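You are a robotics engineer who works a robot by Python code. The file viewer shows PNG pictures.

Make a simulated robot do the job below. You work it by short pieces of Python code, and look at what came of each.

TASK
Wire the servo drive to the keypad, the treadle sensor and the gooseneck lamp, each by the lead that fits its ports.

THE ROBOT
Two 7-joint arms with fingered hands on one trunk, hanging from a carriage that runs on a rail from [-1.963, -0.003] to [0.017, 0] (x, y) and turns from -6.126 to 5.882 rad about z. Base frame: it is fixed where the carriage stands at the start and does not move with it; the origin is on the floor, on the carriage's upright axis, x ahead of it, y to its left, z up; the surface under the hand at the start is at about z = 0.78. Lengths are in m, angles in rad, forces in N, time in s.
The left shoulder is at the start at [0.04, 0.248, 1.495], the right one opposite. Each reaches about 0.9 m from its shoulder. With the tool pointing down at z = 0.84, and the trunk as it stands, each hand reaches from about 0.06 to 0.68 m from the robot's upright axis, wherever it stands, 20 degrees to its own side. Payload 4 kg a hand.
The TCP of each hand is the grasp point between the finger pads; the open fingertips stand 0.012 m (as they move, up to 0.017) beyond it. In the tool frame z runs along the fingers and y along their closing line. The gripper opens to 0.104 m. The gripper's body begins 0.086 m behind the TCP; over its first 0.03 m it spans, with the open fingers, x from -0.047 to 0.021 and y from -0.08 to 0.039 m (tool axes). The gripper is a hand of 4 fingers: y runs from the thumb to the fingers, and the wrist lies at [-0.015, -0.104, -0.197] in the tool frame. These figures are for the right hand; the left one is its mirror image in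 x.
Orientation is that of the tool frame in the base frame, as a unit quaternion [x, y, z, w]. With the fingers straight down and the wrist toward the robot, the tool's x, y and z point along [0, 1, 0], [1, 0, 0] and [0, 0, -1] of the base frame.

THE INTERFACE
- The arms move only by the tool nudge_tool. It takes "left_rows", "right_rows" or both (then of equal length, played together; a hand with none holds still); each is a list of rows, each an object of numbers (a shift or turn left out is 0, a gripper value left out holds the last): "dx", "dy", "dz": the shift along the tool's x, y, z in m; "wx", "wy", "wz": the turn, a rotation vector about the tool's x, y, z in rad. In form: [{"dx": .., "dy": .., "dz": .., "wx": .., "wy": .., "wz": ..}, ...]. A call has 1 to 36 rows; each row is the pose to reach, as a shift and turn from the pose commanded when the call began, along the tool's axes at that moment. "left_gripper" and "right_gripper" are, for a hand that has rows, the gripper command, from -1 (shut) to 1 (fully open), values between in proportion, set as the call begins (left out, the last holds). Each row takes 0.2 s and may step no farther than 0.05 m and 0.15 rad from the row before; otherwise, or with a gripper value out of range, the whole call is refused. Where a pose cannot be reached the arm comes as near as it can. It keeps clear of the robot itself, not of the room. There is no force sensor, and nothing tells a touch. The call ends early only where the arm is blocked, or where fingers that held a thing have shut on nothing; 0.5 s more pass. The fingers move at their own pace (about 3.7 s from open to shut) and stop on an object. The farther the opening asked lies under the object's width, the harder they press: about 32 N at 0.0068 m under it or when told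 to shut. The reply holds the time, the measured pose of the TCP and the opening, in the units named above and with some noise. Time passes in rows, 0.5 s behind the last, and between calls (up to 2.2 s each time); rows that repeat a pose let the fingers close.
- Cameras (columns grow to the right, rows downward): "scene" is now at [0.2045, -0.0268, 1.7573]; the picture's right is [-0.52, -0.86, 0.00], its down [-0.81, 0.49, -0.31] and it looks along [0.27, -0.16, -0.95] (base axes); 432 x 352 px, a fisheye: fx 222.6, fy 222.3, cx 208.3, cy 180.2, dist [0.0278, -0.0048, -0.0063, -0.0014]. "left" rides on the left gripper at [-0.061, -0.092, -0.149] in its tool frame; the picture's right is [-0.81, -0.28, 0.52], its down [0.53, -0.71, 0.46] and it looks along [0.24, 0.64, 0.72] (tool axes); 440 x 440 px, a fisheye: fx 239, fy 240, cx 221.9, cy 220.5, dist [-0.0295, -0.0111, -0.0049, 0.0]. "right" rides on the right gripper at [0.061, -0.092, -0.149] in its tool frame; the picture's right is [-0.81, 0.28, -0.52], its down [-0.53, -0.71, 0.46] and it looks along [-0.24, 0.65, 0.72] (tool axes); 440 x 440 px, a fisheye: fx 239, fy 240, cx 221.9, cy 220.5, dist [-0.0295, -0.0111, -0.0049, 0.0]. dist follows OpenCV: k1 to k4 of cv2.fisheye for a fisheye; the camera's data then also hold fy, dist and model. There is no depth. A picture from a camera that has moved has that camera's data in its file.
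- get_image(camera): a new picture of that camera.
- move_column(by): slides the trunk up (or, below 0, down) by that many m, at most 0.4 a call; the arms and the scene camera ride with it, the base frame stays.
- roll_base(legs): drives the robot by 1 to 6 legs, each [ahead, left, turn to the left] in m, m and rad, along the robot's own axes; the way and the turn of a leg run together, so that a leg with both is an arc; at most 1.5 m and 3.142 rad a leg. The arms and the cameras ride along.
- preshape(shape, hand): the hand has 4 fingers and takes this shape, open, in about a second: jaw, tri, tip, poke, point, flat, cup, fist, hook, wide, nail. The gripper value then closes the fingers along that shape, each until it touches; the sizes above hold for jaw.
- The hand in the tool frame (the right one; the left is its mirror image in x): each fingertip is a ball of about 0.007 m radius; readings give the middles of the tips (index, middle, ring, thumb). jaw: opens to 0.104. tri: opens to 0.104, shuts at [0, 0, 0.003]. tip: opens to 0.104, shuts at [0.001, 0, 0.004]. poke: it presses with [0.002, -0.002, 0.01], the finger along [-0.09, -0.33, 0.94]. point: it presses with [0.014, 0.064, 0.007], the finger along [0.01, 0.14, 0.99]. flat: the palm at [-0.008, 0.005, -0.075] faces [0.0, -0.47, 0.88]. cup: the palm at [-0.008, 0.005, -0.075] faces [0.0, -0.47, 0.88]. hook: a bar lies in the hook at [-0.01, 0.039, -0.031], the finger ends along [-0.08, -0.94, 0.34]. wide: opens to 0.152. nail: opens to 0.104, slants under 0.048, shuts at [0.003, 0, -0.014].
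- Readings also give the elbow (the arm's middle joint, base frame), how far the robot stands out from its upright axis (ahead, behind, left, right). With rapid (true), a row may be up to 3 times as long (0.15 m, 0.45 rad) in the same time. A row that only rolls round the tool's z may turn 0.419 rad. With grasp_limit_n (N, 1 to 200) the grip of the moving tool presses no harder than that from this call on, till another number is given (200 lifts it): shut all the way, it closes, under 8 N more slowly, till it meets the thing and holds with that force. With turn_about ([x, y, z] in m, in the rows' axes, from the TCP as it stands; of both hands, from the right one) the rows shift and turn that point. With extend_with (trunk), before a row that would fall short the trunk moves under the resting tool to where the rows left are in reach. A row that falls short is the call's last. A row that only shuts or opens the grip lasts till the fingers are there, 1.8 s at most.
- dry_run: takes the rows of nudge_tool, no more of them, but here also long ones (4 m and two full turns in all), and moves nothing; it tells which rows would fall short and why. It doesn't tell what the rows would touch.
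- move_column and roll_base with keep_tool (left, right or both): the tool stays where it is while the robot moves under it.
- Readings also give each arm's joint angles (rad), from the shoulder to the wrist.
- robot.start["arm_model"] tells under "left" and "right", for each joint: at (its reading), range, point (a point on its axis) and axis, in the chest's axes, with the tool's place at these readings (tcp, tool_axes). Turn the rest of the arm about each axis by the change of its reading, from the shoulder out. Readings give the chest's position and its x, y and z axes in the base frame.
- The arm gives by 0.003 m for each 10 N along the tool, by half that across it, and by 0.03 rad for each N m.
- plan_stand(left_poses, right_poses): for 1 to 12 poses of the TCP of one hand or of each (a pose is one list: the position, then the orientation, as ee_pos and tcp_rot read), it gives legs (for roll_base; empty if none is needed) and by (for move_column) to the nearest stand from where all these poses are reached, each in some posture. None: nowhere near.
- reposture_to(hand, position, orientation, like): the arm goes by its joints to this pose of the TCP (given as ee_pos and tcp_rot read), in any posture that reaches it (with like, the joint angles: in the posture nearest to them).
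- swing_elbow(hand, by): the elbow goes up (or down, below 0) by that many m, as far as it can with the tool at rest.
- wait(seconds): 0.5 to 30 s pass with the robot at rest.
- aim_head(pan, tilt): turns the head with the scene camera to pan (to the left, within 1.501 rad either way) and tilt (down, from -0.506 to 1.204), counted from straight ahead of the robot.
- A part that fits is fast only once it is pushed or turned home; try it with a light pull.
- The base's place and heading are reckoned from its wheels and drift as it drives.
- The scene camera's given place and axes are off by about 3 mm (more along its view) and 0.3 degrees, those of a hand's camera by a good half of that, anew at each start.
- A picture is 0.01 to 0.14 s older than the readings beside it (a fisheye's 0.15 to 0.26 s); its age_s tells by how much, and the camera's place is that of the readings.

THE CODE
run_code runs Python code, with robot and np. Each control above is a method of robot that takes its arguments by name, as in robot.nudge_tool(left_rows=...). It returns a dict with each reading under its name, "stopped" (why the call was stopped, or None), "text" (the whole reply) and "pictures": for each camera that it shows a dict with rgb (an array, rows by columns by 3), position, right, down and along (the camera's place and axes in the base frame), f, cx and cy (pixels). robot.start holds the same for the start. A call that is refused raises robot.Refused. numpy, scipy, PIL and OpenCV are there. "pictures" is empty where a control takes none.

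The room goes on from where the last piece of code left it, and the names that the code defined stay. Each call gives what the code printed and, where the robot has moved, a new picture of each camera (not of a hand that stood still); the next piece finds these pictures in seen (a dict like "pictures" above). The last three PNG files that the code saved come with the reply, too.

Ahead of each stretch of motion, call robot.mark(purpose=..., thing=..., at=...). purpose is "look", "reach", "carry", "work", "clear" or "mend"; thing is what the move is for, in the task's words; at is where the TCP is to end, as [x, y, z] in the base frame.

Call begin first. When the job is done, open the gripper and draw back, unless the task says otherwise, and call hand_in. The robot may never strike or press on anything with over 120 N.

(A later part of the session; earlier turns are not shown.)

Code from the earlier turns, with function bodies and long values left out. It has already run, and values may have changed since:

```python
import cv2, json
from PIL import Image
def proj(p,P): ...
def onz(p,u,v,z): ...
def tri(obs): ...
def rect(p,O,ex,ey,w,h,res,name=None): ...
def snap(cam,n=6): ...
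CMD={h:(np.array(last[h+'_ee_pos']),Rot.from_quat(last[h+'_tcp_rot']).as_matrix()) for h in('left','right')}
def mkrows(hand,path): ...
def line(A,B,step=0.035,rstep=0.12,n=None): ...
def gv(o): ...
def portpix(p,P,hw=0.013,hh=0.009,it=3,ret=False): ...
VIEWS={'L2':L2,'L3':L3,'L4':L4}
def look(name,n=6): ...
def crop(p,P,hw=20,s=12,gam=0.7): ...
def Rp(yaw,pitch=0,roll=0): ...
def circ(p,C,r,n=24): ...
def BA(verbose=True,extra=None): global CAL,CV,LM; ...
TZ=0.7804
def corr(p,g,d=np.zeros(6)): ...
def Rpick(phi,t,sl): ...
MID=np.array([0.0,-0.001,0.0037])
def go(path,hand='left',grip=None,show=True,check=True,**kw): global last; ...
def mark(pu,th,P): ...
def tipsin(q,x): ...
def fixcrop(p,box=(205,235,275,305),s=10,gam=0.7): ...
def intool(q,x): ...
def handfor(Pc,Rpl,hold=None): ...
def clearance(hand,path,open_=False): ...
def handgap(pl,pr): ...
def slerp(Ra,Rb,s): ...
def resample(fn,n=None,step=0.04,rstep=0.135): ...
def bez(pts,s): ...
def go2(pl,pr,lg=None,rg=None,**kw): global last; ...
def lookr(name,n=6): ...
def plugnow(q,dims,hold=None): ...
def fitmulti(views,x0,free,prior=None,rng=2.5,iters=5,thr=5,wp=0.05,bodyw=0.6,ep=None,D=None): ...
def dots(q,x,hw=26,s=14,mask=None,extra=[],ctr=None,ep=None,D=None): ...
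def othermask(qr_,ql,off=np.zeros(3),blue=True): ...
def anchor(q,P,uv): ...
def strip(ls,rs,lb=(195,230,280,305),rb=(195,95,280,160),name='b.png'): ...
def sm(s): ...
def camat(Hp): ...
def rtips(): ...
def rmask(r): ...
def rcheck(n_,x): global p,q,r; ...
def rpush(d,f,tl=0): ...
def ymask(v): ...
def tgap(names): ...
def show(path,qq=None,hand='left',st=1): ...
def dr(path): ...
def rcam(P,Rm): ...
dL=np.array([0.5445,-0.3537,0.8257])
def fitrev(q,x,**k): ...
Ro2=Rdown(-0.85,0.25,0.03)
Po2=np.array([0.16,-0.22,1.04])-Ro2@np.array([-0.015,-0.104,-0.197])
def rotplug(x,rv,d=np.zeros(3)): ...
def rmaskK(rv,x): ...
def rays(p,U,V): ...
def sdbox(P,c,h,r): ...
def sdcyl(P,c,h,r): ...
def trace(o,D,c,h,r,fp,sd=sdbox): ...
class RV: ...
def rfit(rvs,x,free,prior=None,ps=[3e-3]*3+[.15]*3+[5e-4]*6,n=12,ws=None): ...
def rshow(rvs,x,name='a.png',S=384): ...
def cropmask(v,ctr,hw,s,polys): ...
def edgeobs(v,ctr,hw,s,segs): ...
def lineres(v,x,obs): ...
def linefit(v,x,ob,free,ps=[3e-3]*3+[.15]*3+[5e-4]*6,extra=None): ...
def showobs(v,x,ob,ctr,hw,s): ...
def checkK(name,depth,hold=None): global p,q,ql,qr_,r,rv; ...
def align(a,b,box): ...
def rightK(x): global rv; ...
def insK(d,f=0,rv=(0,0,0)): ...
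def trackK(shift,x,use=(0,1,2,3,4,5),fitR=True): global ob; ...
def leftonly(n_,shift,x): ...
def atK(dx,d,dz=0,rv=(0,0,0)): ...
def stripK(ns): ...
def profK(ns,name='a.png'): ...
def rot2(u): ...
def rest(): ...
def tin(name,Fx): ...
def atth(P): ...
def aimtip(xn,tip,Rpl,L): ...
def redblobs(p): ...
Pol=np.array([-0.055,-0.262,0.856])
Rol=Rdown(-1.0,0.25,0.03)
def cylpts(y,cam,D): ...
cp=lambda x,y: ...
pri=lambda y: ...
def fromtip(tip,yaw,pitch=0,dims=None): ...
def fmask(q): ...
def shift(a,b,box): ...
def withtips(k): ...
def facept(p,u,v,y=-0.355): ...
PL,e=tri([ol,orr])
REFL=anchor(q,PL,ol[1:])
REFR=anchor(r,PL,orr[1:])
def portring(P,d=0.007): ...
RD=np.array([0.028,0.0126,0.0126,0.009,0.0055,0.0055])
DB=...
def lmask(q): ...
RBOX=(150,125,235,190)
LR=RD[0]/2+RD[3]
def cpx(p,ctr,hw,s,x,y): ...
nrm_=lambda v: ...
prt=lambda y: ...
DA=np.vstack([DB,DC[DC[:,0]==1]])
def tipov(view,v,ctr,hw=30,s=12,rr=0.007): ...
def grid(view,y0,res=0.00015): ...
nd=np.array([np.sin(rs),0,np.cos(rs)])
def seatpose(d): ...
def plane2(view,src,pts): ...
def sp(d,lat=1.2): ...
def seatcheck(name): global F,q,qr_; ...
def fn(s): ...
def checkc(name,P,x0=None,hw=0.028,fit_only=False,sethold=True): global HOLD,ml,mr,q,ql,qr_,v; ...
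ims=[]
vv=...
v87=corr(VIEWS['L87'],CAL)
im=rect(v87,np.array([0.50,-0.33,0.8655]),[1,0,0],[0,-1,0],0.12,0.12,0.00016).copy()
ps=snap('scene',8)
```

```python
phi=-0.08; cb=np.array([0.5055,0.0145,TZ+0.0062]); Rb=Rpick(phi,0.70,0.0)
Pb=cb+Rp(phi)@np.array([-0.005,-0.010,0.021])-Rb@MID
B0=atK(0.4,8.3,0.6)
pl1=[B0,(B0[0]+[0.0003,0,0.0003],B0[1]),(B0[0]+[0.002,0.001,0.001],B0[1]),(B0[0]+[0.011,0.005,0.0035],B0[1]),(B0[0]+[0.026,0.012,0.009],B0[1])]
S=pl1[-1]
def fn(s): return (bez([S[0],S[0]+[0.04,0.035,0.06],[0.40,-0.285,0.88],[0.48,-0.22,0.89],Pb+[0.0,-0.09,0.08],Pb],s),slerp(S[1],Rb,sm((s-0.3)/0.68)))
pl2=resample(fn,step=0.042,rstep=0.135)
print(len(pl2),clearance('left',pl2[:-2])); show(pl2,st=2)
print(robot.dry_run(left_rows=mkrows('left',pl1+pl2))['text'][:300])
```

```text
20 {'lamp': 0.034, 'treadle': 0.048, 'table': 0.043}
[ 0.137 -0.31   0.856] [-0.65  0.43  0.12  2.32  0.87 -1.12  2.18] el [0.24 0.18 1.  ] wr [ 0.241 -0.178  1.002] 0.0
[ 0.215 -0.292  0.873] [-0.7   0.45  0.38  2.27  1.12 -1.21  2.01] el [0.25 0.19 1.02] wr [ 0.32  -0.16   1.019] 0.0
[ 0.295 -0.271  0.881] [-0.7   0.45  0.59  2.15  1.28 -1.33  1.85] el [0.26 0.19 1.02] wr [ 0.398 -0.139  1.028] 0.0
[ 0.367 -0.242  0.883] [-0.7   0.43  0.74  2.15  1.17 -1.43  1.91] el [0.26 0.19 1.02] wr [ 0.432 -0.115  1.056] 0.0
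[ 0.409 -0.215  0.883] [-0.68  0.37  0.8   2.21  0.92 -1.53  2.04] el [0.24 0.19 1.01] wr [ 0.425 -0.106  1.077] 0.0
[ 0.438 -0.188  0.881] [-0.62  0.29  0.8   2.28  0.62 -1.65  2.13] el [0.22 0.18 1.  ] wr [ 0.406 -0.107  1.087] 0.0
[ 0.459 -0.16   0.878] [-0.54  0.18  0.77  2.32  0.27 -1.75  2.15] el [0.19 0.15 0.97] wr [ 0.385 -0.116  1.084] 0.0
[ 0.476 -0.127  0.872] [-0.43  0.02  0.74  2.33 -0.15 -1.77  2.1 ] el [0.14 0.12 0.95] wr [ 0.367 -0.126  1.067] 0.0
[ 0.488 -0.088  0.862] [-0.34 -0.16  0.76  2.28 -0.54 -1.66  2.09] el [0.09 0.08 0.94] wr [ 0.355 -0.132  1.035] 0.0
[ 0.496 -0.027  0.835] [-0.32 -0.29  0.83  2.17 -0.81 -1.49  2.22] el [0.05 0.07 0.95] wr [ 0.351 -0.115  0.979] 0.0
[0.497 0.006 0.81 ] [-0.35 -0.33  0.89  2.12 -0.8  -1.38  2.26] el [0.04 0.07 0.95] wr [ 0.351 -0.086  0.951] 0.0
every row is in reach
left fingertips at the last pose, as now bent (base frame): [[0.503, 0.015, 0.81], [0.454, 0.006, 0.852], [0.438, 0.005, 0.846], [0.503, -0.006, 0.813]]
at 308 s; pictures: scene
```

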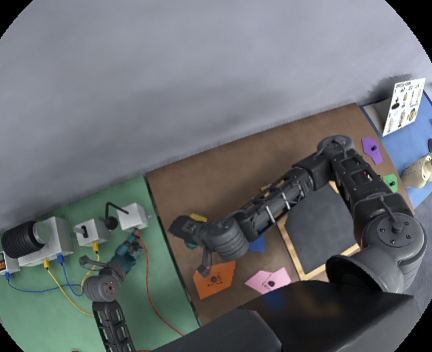

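```python
mark('clear','red lead plug in the gooseneck lamp',S[0])
go(pl1,'left',grip=gv(0.023))
mark('reach','red lead plug for the drive LAMP port',cb)
go(pl2,'left')
p=look('L128',10); q=corr(p,CAL); r=lookr('R128',10); ml=lmask(q)
C=q['T']+q['Rt']@q['tips'][0]; cv2.fillConvexPoly(ml,np.round(proj(q,np.array([e[0] for e in circ(q,C,0.008)]))).astype(np.int32),1)
Fb=fitmulti([(q,ml)],np.r_[cb,phi,0,0,RD],[0,1,3],ep=cylpts,D=DB,rng=3.5,thr=4,wp=0.2)
print(tipsin(q,Fb).round(1))
Image.fromarray(np.hstack([dots(q,Fb,hw=36,s=11,mask=ml,ep=cylpts,D=DA,ctr=Fb[:3]),crop(r,PL+[0,0.014,0],36,11)])).save('a.png')
PLamp=PL.copy(); REFLamp=(REFL,REFR)
```

```text
t 309.8 stopped None pos [ 0.1074 -0.3229  0.8349] err mm [2.9 1.1 0.6] rot err [ 0.0076 -0.0027  0.0032] open 0.0241 
 q [-0.581, 0.408, -0.01, 2.265, 0.756, -1.094, 2.243] elbow [0.2396, 0.1554, 0.9883] chest [-0.1189, -0.0011, 1.2553] tips [-0.0006, 0.0193, 0.0034] [0.0, -0.0199, 0.003]
t 314.3 stopped None pos [0.4992 0.0043 0.813 ] err mm [ 1.8 -1.8  2.6] rot err [ 0.0043  0.0013 -0.0015] open 0.0241 
 q [-0.731, 0.134, 0.555, 2.128, -0.443, -1.728, 2.7] elbow [0.1582, 0.2017, 1.0002] chest [-0.119, -0.0012, 1.2551] tips [-0.0006, 0.0193, 0.0034] [0.0, -0.0199, 0.003]
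L128 cam in tool [-0.0615 -0.0918 -0.1495]
n [33] cost 2.5 [ 0.5042  0.0145  0.7866 -0.0823  0.      0.      0.028   0.0126  0.0126
  0.0085  0.0055  0.0055] sd [0.0002 0.0001 0.0165]
[[ -1.6   8.5  24.6]
 [ -2.3 -30.7  24.5]]
at 314 s; pictures: scene, left, a.png
```

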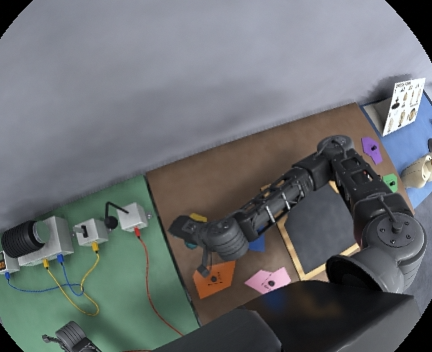

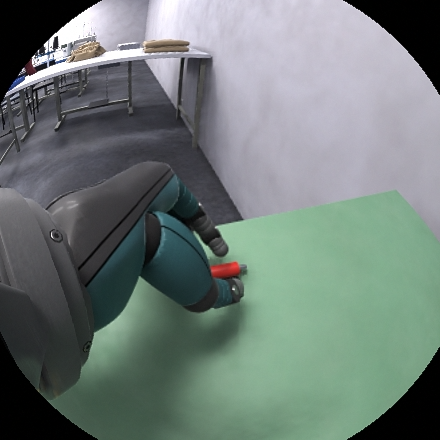

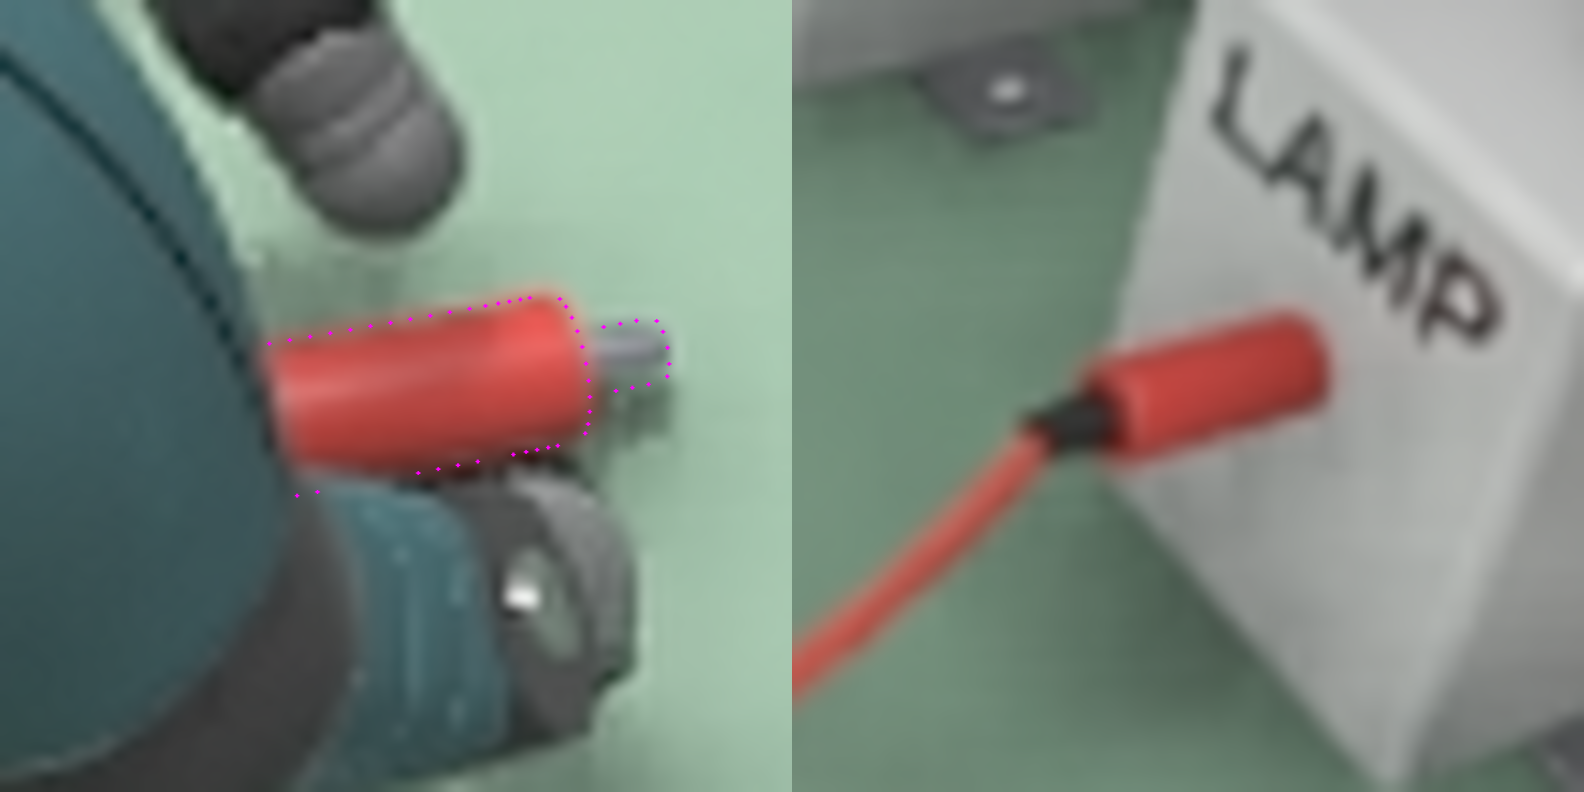

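```python
P0,R0=CMD['left']; m0=P0+R0@MID; Rb=Rpick(phi,0.64,0.0)
m1=m0+Rp(phi)@np.array([-0.001,0.0103,-0.0222]); Pg=m1-Rb@MID; print(Pg)
mark('reach','red lead plug for the drive LAMP port',Pg)
pl=[]
for sl_,sz in((0.65,0.25),(1,0.6),(1,0.88),(1,1)):
    Rm=slerp(R0,Rb,sl_); pl.append((m0+(m1-m0)*[sl_,sl_,sz]-Rm@MID,Rm))
go(pl,'left')
p=look('L129',8); q=corr(p,CAL); ml=lmask(q)
Fb=fitmulti([(q,ml)],Fb,[0,1,3],ep=cylpts,D=DB,rng=3,thr=4,wp=0.3)
print(tipsin(q,Fb).round(1))
Image.fromarray(np.hstack([fixcrop(VIEWS[k],(195,230,265,305),8) for k in('L111','L129')])).save('b.png')
```

```text
[0.4974 0.0165 0.7884]
t 315.5 stopped None pos [0.4992 0.0155 0.7931] err mm [ 1.8 -1.   4.7] rot err [ 0.0034 -0.0055 -0.0009] open 0.0242 
 q [-0.737, 0.134, 0.562, 2.075, -0.396, -1.695, 2.693] elbow [0.1579, 0.2025, 1.0004] chest [-0.119, 0.0003, 1.2553] tips [-0.0006, 0.0193, 0.0034] [-0.0012, -0.0196, 0.0035]
L129 cam in tool [-0.0594 -0.0926 -0.1475]
n [33] cost 6.3 [ 0.5051  0.0133  0.7866 -0.0749  0.      0.      0.028   0.0126  0.0126
  0.0085  0.0055  0.0055] sd [0.0001 0.0001 0.0145]
[[ -3.5  20.7   2.9]
 [ -3.1 -18.2   3. ]]
at 315 s; pictures: scene, left, b.png
```

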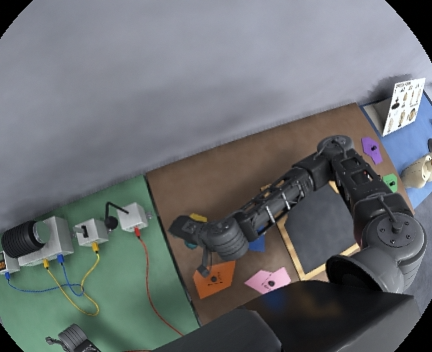

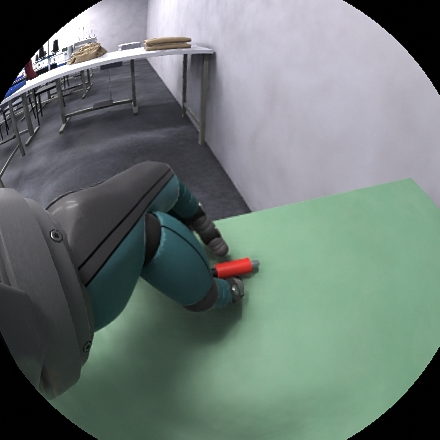

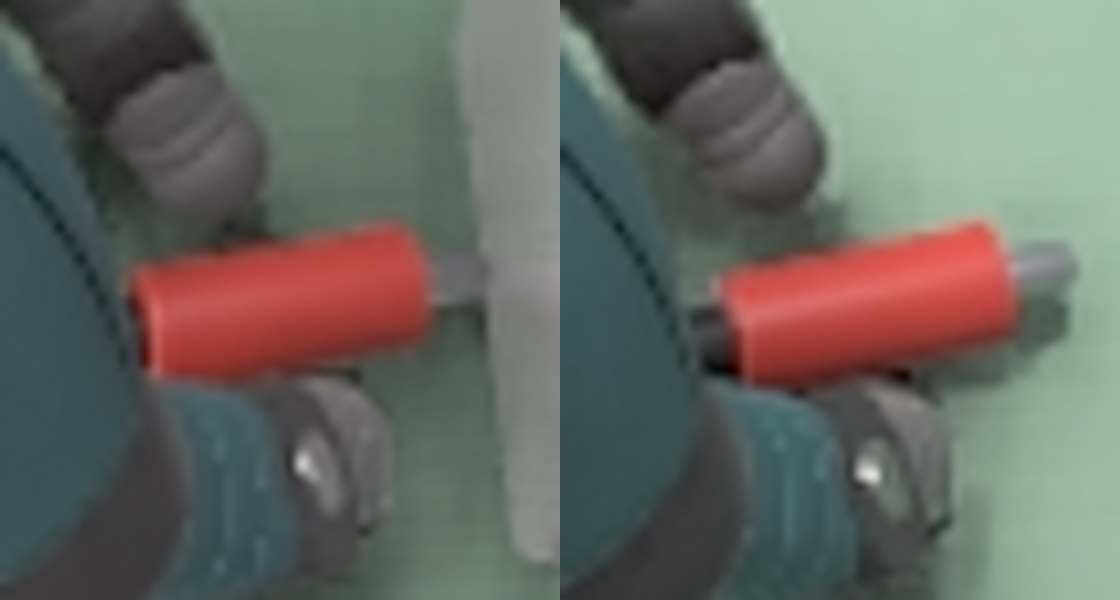

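```python
Pg2=Pg+Rp(phi)@np.array([0.001,-0.0008,-0.0008])
go([(Pg2,Rb)],'left',grip=-1,grasp_limit_n=7)
p=look('L130',10); q=corr(p,CAL); ml=lmask(q)
Fb2=fitmulti([(q,ml)],Fb,[0,1,3],ep=cylpts,D=DB,rng=2,thr=4,wp=0.3)
print(tipsin(q,Fb2).round(1)); HOLD=intool(q,Fb2); print(HOLD)
Image.fromarray(np.hstack([fixcrop(VIEWS[k],(195,230,265,305),8) for k in('L98','L112','L130')])).save('b.png')
# plan the carry
E=np.array([0.5842,0.8644]); rs=0.82; RS=Rp(-np.pi/2,0,-rs); HS=(HOLD[0],Rpick(0,0.72,0).T)
P0,R0=CMD['left']; lift=np.array([0,-0.002,0.014]); c1=P0+R0@HOLD[0]+lift; ce=np.array([E[0],-0.372,E[1]])+nd*0.0165; Re=handfor(ce,RS,HS)[1]
def fn(s):
    c=bez([c1,c1+[0.0,-0.05,0.09],[0.57,-0.2,0.90],ce+[0.005,0.06,0.015],ce],s); Rm=slerp(R0,Re,sm(s/0.85)); return (c-Rm@HOLD[0],Rm)
pl=[(P0+lift*0.4,R0),(P0+lift,R0)]+resample(fn,step=0.03,rstep=0.12); n=len(pl)
Pod=Po2+[0.065,0,0.012]
pr=[(Pol+(Pod-Pol)*sm((k-5)/(n-5))+np.array([0,0.025,0.012])*np.sin(np.pi*sm((k-5)/(n-5))),slerp(Rol,Ro2,sm((k-5)/(n-5)))) for k in range(1,n+1)]
print(n,clearance('left',pl[3:]),clearance('right',pr),handgap(pl,pr)); show(pl,st=3); show(pr,hand='right',st=6)
c=rcam(Pod,Ro2); print(c['position'],proj(c,dL),proj(c,ce))
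print(robot.dry_run(left_rows=mkrows('left',pl),right_rows=mkrows('right',pr))['text'][:300]); print(max(np.linalg.norm(a[0]-b[0]) for a,b in zip(pr,pr[1:])))
```

```text
t 316.1 stopped None pos [0.499  0.0148 0.7918] err mm [ 0.6 -0.8  4.2] rot err [ 0.0045 -0.01    0.0015] open 0.011 
 q [-0.733, 0.136, 0.562, 2.072, -0.398, -1.695, 2.693] elbow [0.1596, 0.2045, 1.0001] chest [-0.1187, 0.0003, 1.2552] tips [-0.0016, 0.0127, 0.0051] [-0.0009, -0.0154, 0.0028]
L130 cam in tool [-0.0625 -0.0913 -0.1484]
n [28] cost 3.8 [ 0.5053  0.0152  0.7866 -0.0909  0.      0.      0.028   0.0126  0.0126
  0.0085  0.0055  0.0055] sd [0.0001 0.0001 0.0151]
[[ -1.1  12.2   2.6]
 [ -2.7 -15.9   3.8]]
(array([-0.0009,  0.0004,  0.0077]), array([[-0.7978, -0.0064, -0.6029],
       [-0.0122,  0.9999,  0.0055],
       [ 0.6028,  0.0117, -0.7978]]))
19 {'drive': 0.014, 'motor': 0.014, 'keypad': 0.015} {'head': 0.041, 'puzzle': 0.031} 0.223
[0.498 0.015 0.793] [-0.61 -0.04  0.67  2.08 -0.54 -1.61  2.51] el [0.11 0.17 0.98] wr [ 0.361 -0.079  0.942] 0.0
[ 0.506 -0.026  0.844] [-0.35 -0.22  0.86  2.22 -0.63 -1.54  2.08] el [0.07 0.08 0.95] wr [ 0.367 -0.098  1.004] 0.0
[ 0.526 -0.09   0.875] [-0.2  -0.16  0.99  2.26 -0.34 -1.56  1.69] el [0.1  0.05 0.93] wr [ 0.398 -0.096  1.058] 0.0
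[ 0.547 -0.147  0.888] [-0.12  0.    1.07  2.16  0.01 -1.63  1.44] el [0.16 0.03 0.93] wr [ 0.451 -0.092  1.082] 0.0
[ 0.568 -0.206  0.893] [-0.1   0.22  1.06  1.93  0.39 -1.66  1.31] el [0.23 0.03 0.94] wr [ 0.521 -0.101  1.085] 0.0
[ 0.589 -0.279  0.892] [-0.06  0.5   0.92  1.55  0.78 -1.57  1.19] el [0.31 0.03 0.98] wr [ 0.603 -0.143  1.068] 0.0
[ 0.6   -0.366  0.88 ] [ 0.09  0.67  0.64  1.26  0.91 -1.41  1.2 ] el [ 0.35 -0.01  1.02] wr [ 0.63  -0.225  1.05 ] 0.0
[-0.055 -0.262  0.856] [ 0.63  0.69 -1.54  2.36  0.13 -1.25  1.36] el [-0.51 -0.27  1.04] wr [-0.137 -0.198  1.054] 0.0
[-0.033 -0.257  0.858] [ 0.35  0.57 -1.3   2.32  0.08 -1.32  1.12] el [-0.49 -0.21  0.99] wr [-0.116 -0.194  1.056] 0.0
[ 0.183 -0.232  0.871] [ 0.41 -0.12 -1.33  1.74  0.02 -1.38  1.02] el [-0.27 -0.2   0.97] wr [ 0.096 -0.176  1.068] 0.0
[ 0.337 -0.252  0.862] [ 0.83 -0.38 -1.54  1.01  0.38 -1.06  1.18] el [-0.17 -0.27  1.06] wr [ 0.247 -0.201  1.059] 0.1342
[ 0.2965 -0.1721  1.0238] [199.4268 128.5295] [202.5685  84.8495]
right hand would fall short: row 17, 18, 19 (row 17: joint 2 at its end (1 is at the shoulder); short by 0.026 m and 0.017 rad; no clear posture reaches the last pose from here; it does with the tool turned by [0.349, -0.384, -0.017] rad about the base axes; with extend_with the robot looks for a pl
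0.04185139955477857
at 316 s; pictures: scene, left, b.png
```

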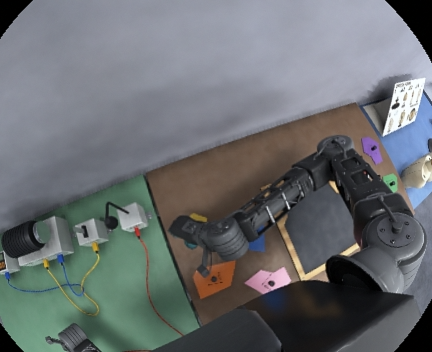

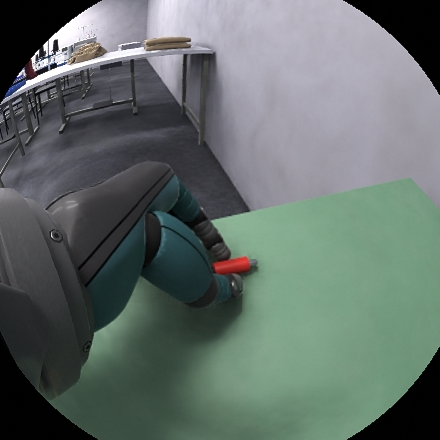

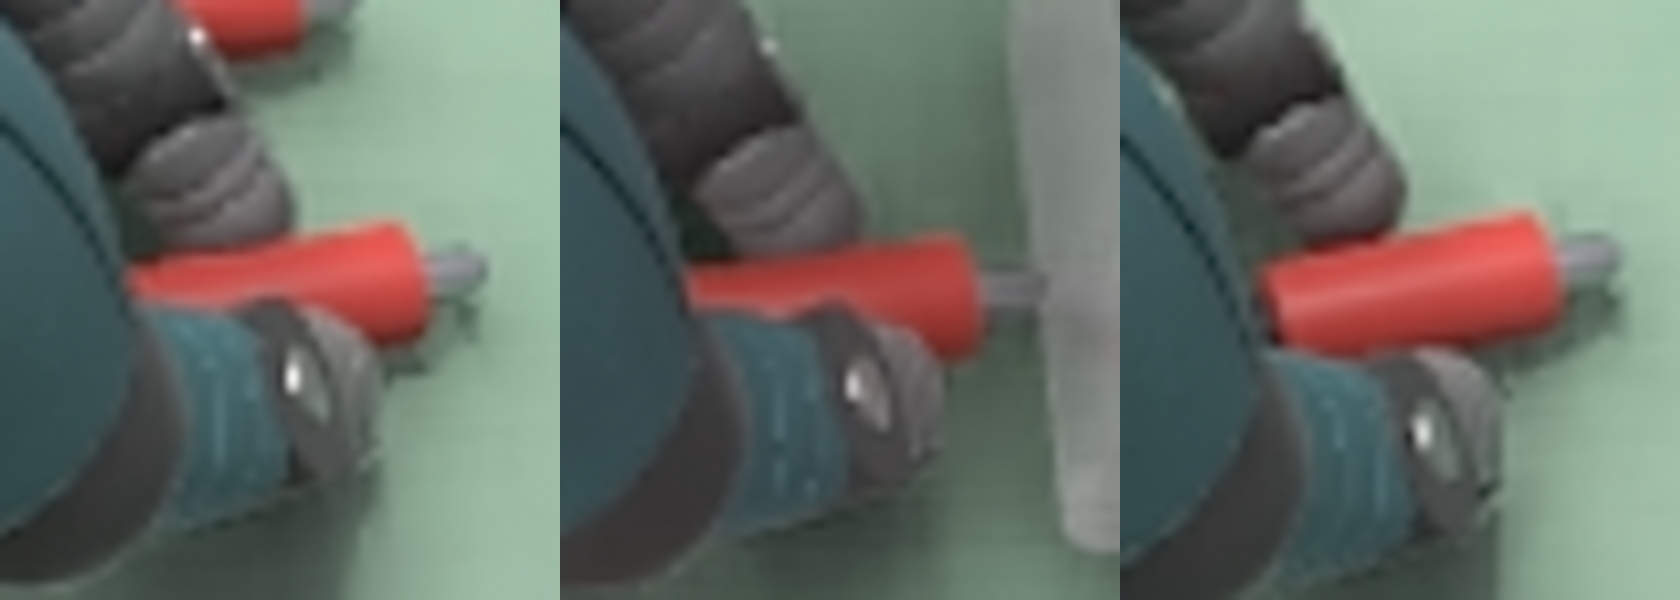

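```python
last=robot.wait(seconds=0.7); print(last['t'],last['left_ee_pos'],last['left_opening'],last['left_fingertips'])
p=look('L131',10); q=corr(p,CAL); ml=lmask(q)
Fb2=fitmulti([(q,ml)],Fb2,[0,1,3],ep=cylpts,D=DB,rng=2.5,thr=4,wp=0.3)
print(tipsin(q,Fb2).round(1)); HOLD=intool(q,Fb2); print(HOLD)
Image.fromarray(np.hstack([fixcrop(VIEWS[k],(195,230,265,305),8) for k in('L98','L112','L131')])).save('b.png')
```

```text
316.9 [0.4987, 0.0131, 0.7911] 0.0074 [[-0.0008, 0.0078, 0.0044], [0.0075, -0.0042, -0.0511], [0.0256, -0.0069, -0.0597], [-0.0003, -0.0138, 0.003]]
L131 cam in tool [-0.0626 -0.0919 -0.1497]
n [20] cost 13.7 [ 0.507   0.0141  0.7866 -0.3115  0.      0.      0.028   0.0126  0.0126
  0.0085  0.0055  0.0055] sd [0.0002 0.0002 0.0172]
[[ -5.4   4.9   2.7]
 [ -1.7 -16.4   3.5]]
(array([-0.0025,  0.0018,  0.0091]), array([[-0.7779, -0.1812, -0.6017],
       [-0.2289,  0.9734,  0.0027],
       [ 0.5853,  0.1398, -0.7987]]))
at 317 s; pictures: scene, b.png
```

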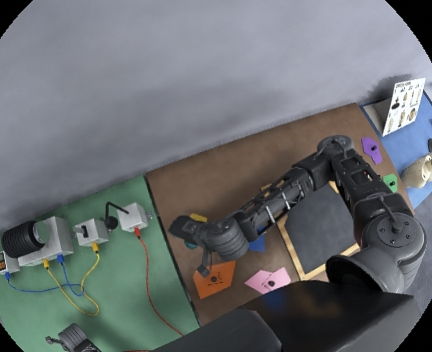

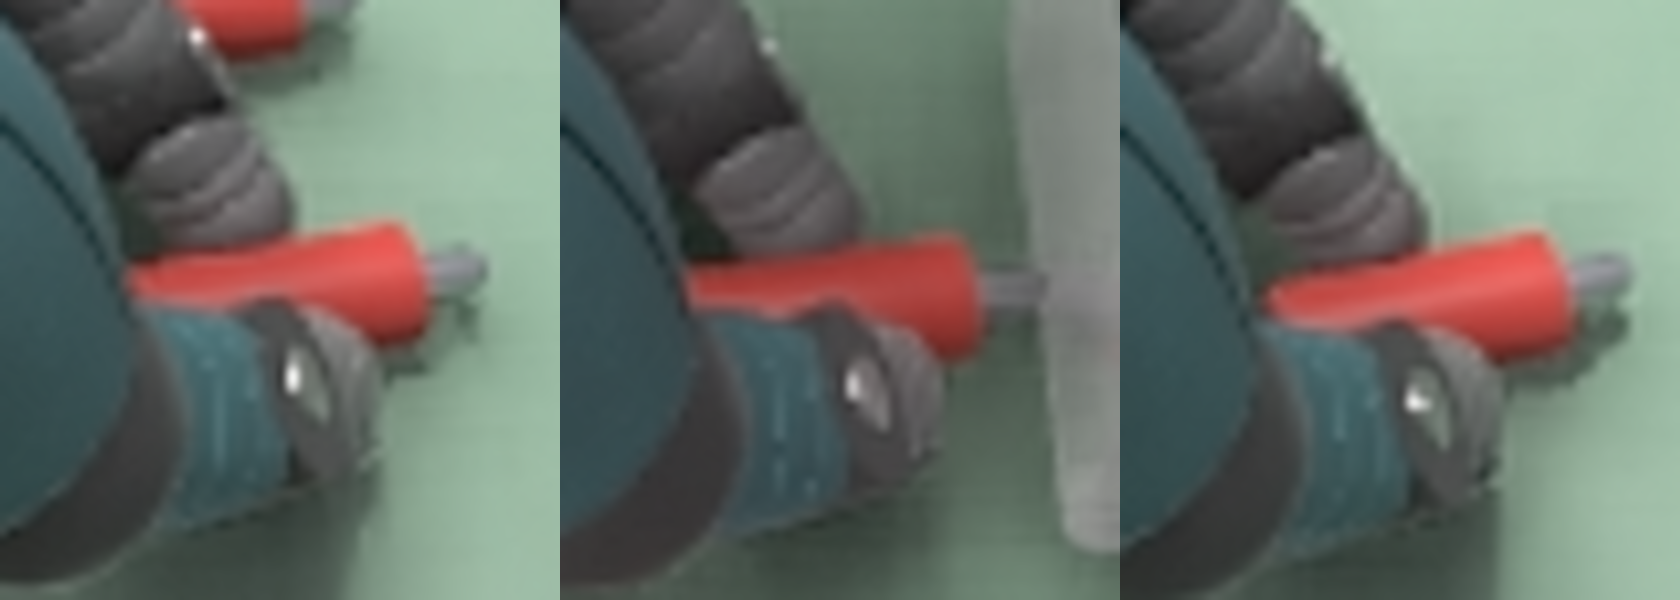

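```python
x=np.r_[q['T']+q['Rt']@[-0.0005,-0.003,0.008],-0.07,0,0,RD]; x[2]=TZ+0.0062
Fb2=fitmulti([(q,ml)],x,[0,1,3],ep=cylpts,D=DB,rng=2.5,thr=4,wp=0.3)
print(tipsin(q,Fb2).round(1)); HOLD=intool(q,Fb2)
P0,R0=CMD['left']
mark('carry','red lead plug to the drive LAMP port',ce)
go([(P0+[0,0,0.004],R0),(P0+[0,-0.002,0.011],R0),(P0+[0,-0.006,0.019],R0)],'left')
p=look('L132',10); q=corr(p,CAL); ml=lmask(q); x=plugnow(q,RD)
F=fitmulti([(q,ml)],x,[0,1,2,3,4],ep=cylpts,D=DB,rng=3,thr=4,wp=0.7)
print(tipsin(q,F).round(1),intool(q,F))
Image.fromarray(np.hstack([fixcrop(VIEWS[k],(195,230,265,305),8) for k in('L101','L131','L132')])).save('b.png')
```

```text
n [32] cost 2.6 [ 0.505   0.0104  0.7866 -0.0829  0.      0.      0.028   0.0126  0.0126
  0.0085  0.0055  0.0055] sd [0.0001 0.0001 0.0145]
[[ -2.4   9.8   2.7]
 [ -3.6 -11.8   3.5]]
t 317.9 stopped None pos [0.4988 0.009  0.8104] err mm [ 0.4 -0.6  3.8] rot err [ 0.001  -0.0035  0.0003] open 0.0049 
 q [-0.728, 0.14, 0.578, 2.122, -0.393, -1.74, 2.656] elbow [0.1647, 0.2015, 0.9964] chest [-0.119, 0.0002, 1.2552] tips [-0.0011, 0.009, 0.0045] [-0.0003, -0.0138, 0.003]
L132 cam in tool [-0.0608 -0.0943 -0.1502]
n [35] cost 3.7 [ 0.5035  0.0045  0.805  -0.1237  0.0063  0.0001  0.028   0.0126  0.0126
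  0.0085  0.0055  0.0055] sd [0.0004 0.0005 0.0009 0.0294 0.048 ]
[[ -2.6  11.4   3.4]
 [ -3.1 -11.4   4.1]] (array([-0.0007, -0.0025,  0.0084]), array([[-0.795 , -0.0341, -0.6057],
       [-0.0447,  0.999 ,  0.0024],
       [ 0.605 ,  0.029 , -0.7957]]))
at 318 s; pictures: scene, left, b.png
```

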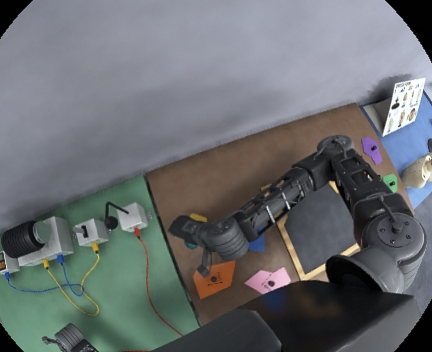

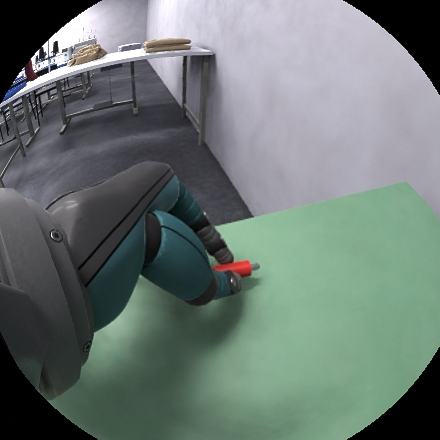

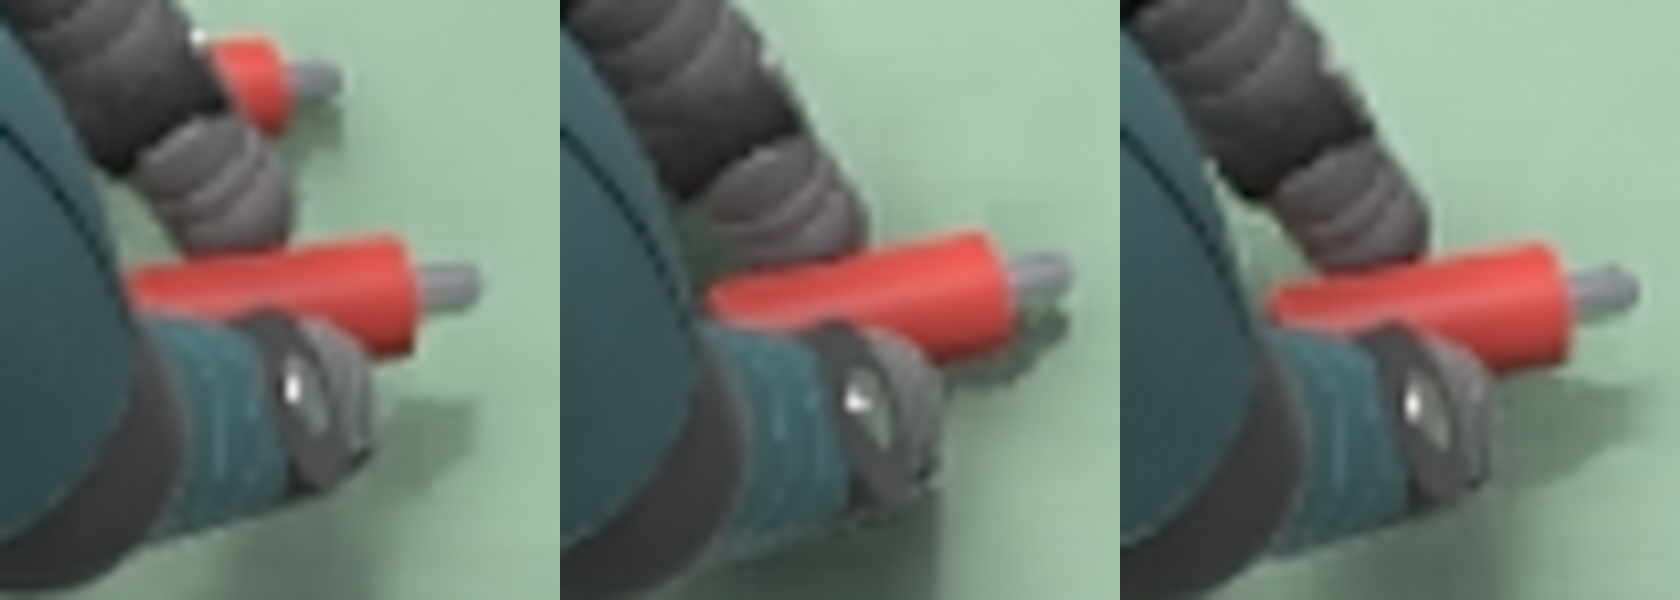

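```python
HOLD=intool(q,F); HS=(HOLD[0],Rpick(0,0.72,0).T)
P0,R0=CMD['left']; c1=P0+R0@HOLD[0]; ce=np.array([E[0],-0.373,E[1]])+nd*0.0145; Re=handfor(ce,RS,HS)[1]
def fn(s):
    c=bez([c1,c1+[0.0,-0.05,0.08],[0.56,-0.2,0.90],ce+[0.005,0.06,0.015],ce],s); Rm=slerp(R0,Re,sm(s/0.85)); return (c-Rm@HOLD[0],Rm)
pl=resample(fn,step=0.028,rstep=0.115); pl=pl[:-1]+[line(pl[-2],pl[-1],n=4)[2],pl[-1]]; n=len(pl)
Pod=Po2+[0.0,0,0.006]
pr=[(Pol+(Pod-Pol)*sm((k-5)/(n-6))+np.array([0,0.025,0.012])*np.sin(np.pi*sm((k-5)/(n-6))),slerp(Rol,Ro2,sm((k-5)/(n-6)))) for k in range(1,n+1)]
print(n,clearance('left',pl[3:]),clearance('right',pr),handgap(pl,pr))
mark('carry','red lead plug to the drive LAMP port',pl[-1][0])
go2(pl,pr)
p=look('L133',10); q=corr(p,CAL); r=lookr('R133',12); x=plugnow(q,RD); ctr=x[:3]
ex=[(np.array([E[0],-0.3543,E[1]]),np.array([E[0],-0.42,E[1]]))]
Image.fromarray(np.hstack([crop(q,ctr,40,10),crop(r,ctr,40,10)])).save('a.png')
```

```text
19 {'drive': 0.012, 'motor': 0.014, 'keypad': 0.013} {'head': 0.043, 'treadle': 0.046, 'lever': 0.043, 'puzzle': 0.031} 0.288
t 322.2 None [] [-0.119, 0.0002, 1.2549]
left [ 0.602  -0.3666  0.8771] [1.2 0.3 0.6] [ 0.0033 -0.0003  0.0044] 0.0057 [0.002, 0.794, 0.504, 1.236, 1.084, -1.292, 1.271] [0.377, 0.0152, 1.0385]
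right [ 0.2734 -0.252   0.8573] [1.  0.1 1.5] [ 0.0008 -0.0007 -0.0028] 0.0359 [0.784, -0.33, -1.541, 1.307, 0.321, -1.154, 1.218] [-0.1901, -0.2658, 1.0463]
L133 cam in tool [-0.0621 -0.0907 -0.1467]
at 322 s; pictures: scene, right, left, a.png
```

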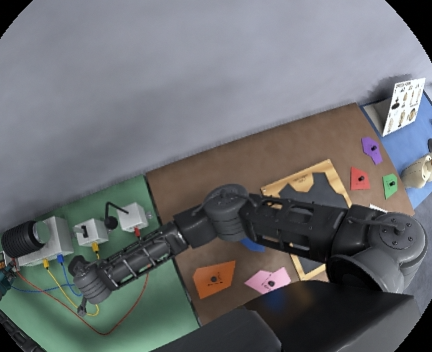

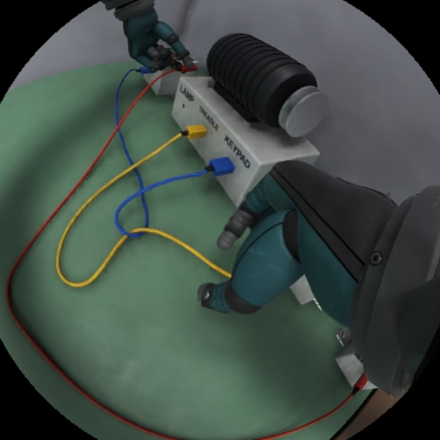

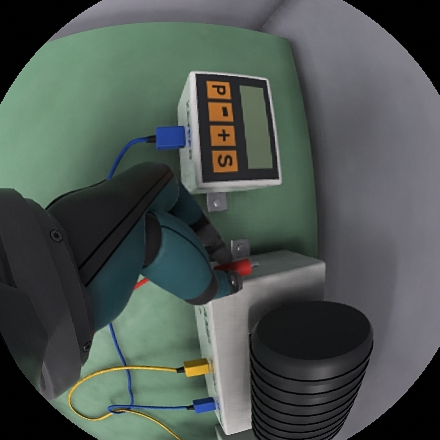

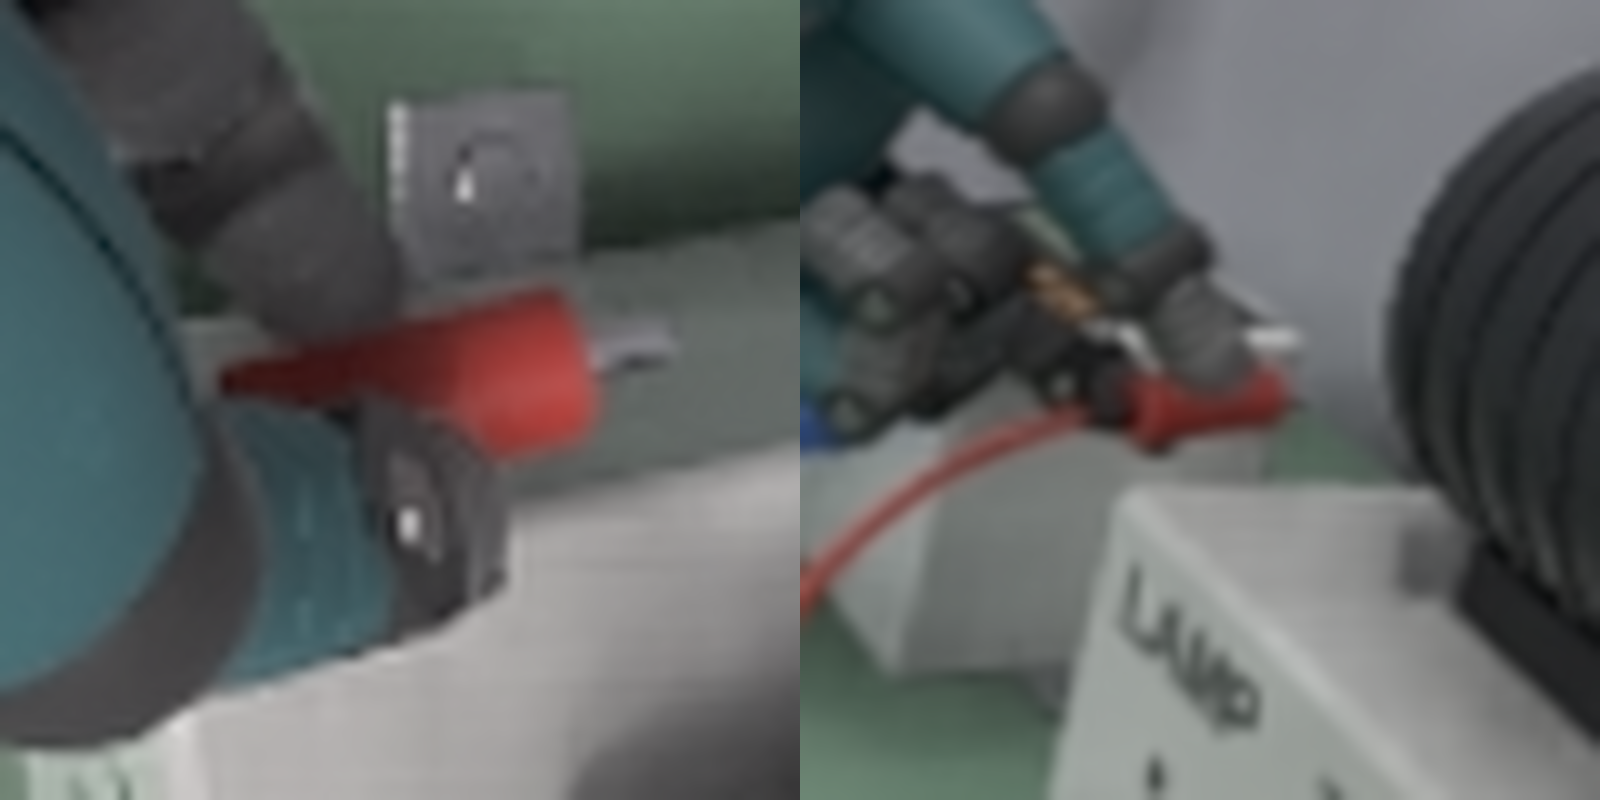

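```python
PL=np.array([0.5437,-0.3538,0.8253])
orr=portpix(r,PL,0.008,0.007); REFR=anchor(r,PL,orr[1:]); qr_=REFR; print(qr_['position']-r['position'])
eL=plane2(q,q,[(540,512),(660,484),(780,450)]); eR=plane2(qr_,r,[(1160-800,487),(1290-800,487),(1410-800,488)])
print(eL[2],eR[2])
E=np.linalg.solve([eL[0],eR[0]],[eL[1],eR[1]]); print('ridge',E)
c,e=tri([(q,*proj(q,x[:3])),(qr_,*cpx(r,ctr,40,10,1212-800,398))]); print(c,e,x[:3])
ml=lmask(q); mr=othermask(qr_,q,c-x[:3],blue=False)
F=fitmulti([(q,ml),(qr_,mr)],np.r_[c,-np.pi/2+0.2,-0.15,x[5:]],[0,1,2,3,4],ep=cylpts,D=DB,rng=2.5,wp=0.1)
print('axis-ridge mm',(F[[0,2]]-E)*1000,F[3]+np.pi/2,F[4],tipsin(q,F).round(1),intool(q,F))
ex=[(np.array([E[0],-0.3543,E[1]]),np.array([E[0],-0.42,E[1]]))]
Image.fromarray(np.hstack([dots(q,F,hw=30,s=12,mask=ml,ep=cylpts,D=DA,extra=ex,ctr=F[:3]),dots(qr_,F,hw=30,s=12,mask=mr,ep=cylpts,D=DA,extra=ex+circ(qr_,q['T']+q['Rt']@q['tips'][3],0.008),ctr=F[:3])])).save('a.png')
```

```text
[0.0001 0.0002 0.    ]
[array([-0.3541, -0.9352]), array([-0.3529, -0.9357]), array([-0.3497, -0.9369])] [array([ 0.9144, -0.4048]), array([ 0.9144, -0.4047]), array([ 0.9149, -0.4038])]
ridge [0.5818 0.8642]
[ 0.5963 -0.3747  0.876 ] [array([1.3, 0.4]), array([-0.6,  0.1])] [ 0.5961 -0.3744  0.8739]
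n [37, 31] cost 14.6 [ 0.5967 -0.3743  0.8744 -1.4418 -0.1431 -0.8213  0.028   0.0126  0.0126
  0.0085  0.0055  0.0055] sd [0.0001 0.0002 0.0002 0.0149 0.0268]
axis-ridge mm [14.9241 10.1407] 0.12903174920133442 -0.14313932483424202 [[ -2.5  11.1   2.8]
 [ -2.2 -10.1   4.5]] (array([-0.0011, -0.0025,  0.0078]), array([[-0.864 , -0.0207, -0.5031],
       [-0.0209,  0.9998, -0.0053],
       [ 0.5031,  0.0059, -0.8642]]))
at 322 s; pictures: a.png
```

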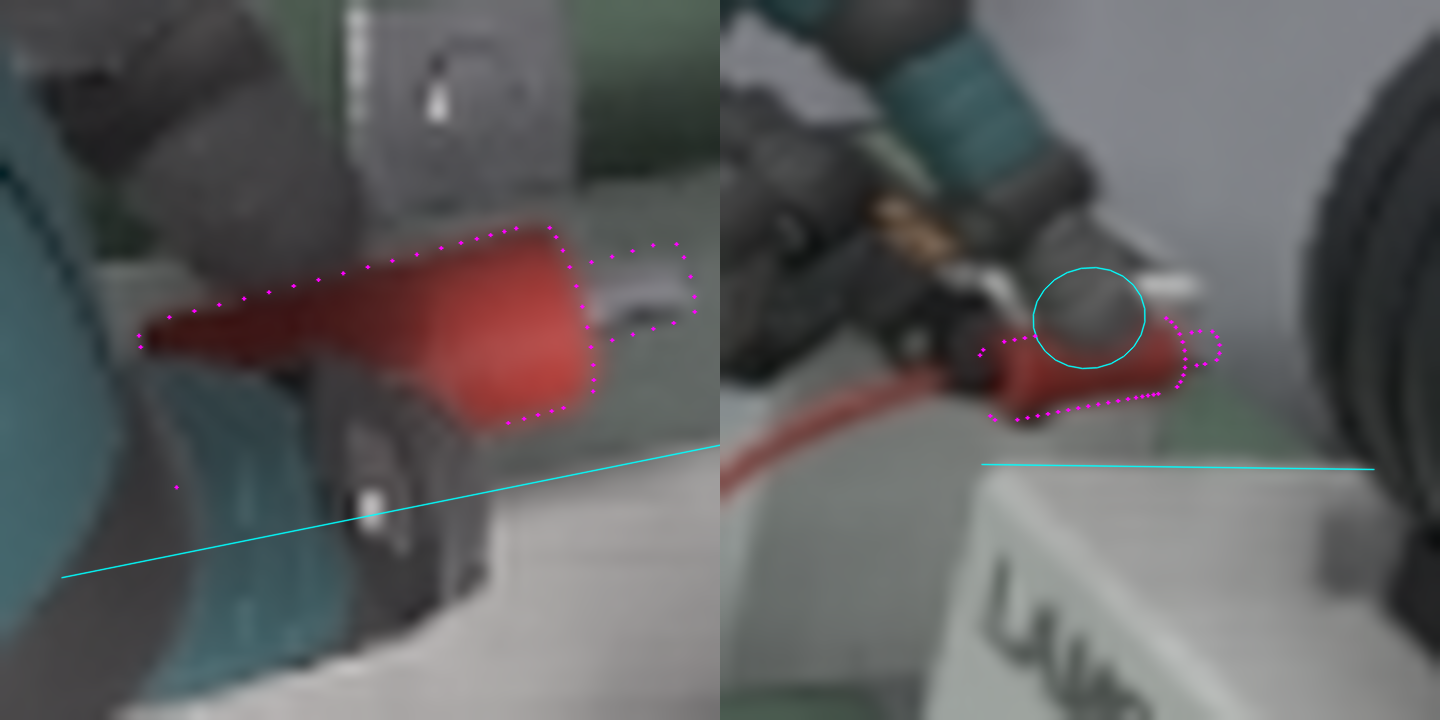

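```python
F133=F.copy(); HOLD=(intool(q,F)[0],Rpick(0,0.68,0).T); S0=CMD['left']
def seatcheck(name):
    global q,F,qr_
    p=look('L'+name,10); q=corr(p,CAL); r=lookr('R'+name,12); qr_=anchor(r,PL,portpix(r,PL,0.008,0.007)[1:]); x=plugnow(q,RD)
    ml=lmask(q); mr=othermask(qr_,q,np.array([0,0,0.002]),blue=False)
    F=fitmulti([(q,ml),(qr_,mr)],x,[0,1,2],ep=cylpts,D=DB,rng=2.5,wp=0.1)
    F=fitmulti([(q,ml),(qr_,mr)],F,[0,1,2,3,4],ep=cylpts,D=DB,rng=2,wp=0.3)
    print('axis-ridge mm',(F[[0,2]]-E)*1000,'ang',round(F[3]+np.pi/2,3),round(F[4],3),'tips',tipsin(q,F).round(1).tolist(),'px',proj(q,F[:3]).round(2))
    Image.fromarray(np.hstack([dots(q,F,hw=30,s=12,mask=ml,ep=cylpts,D=DA,extra=ex,ctr=F[:3]),dots(qr_,F,hw=20,s=18,mask=mr,ep=cylpts,D=DA,extra=ex+circ(qr_,q['T']+q['Rt']@q['tips'][3],0.008),ctr=F[:3])])).save('a.png')
mark('work','seat the red lead plug in the pinch',sp(16.5,-3.5)[0])
go([sp(6,-2),sp(10,-3),sp(12,-3.3),sp(12.5,-3.3)],'left')
seatcheck('134')
RB2=(145,35,230,100)
strip(['L133','L134'],['R133','R134'],rb=RB2)
```

```text
t 323.2 stopped None pos [ 0.5905 -0.3681  0.8721] err mm [ 1.  -1.2  1.8] rot err [ 0.0012 -0.0041  0.0049] open 0.0058 
 q [-0.028, 0.771, 0.513, 1.283, 1.072, -1.283, 1.295] elbow [0.3705, 0.0192, 1.0339] chest [-0.1186, 0.0002, 1.2549] tips [-0.0006, 0.0086, 0.0042] [-0.0013, -0.0126, 0.0027]
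L134 cam in tool [-0.063  -0.0914 -0.1496]
n [35, 33] cost 19.7 [ 0.5859 -0.3745  0.8706 -1.5374 -0.0236 -0.8186  0.028   0.0126  0.0126
  0.0085  0.0055  0.0055] sd [0.0001 0.0002 0.0002]
n [35, 33] cost 19.9 [ 0.5859 -0.3745  0.8706 -1.5306 -0.0383 -0.8186  0.028   0.0126  0.0126
  0.0085  0.0055  0.0055] sd [0.0001 0.0002 0.0002 0.0143 0.0243]
axis-ridge mm [4.0817 6.346 ] ang 0.04 -0.038 tips [[-2.5, 10.9, 3.0], [-2.7, -10.3, 4.6]] px [231.52 270.06]
at 323 s; pictures: scene, left, a.png, b.png
```

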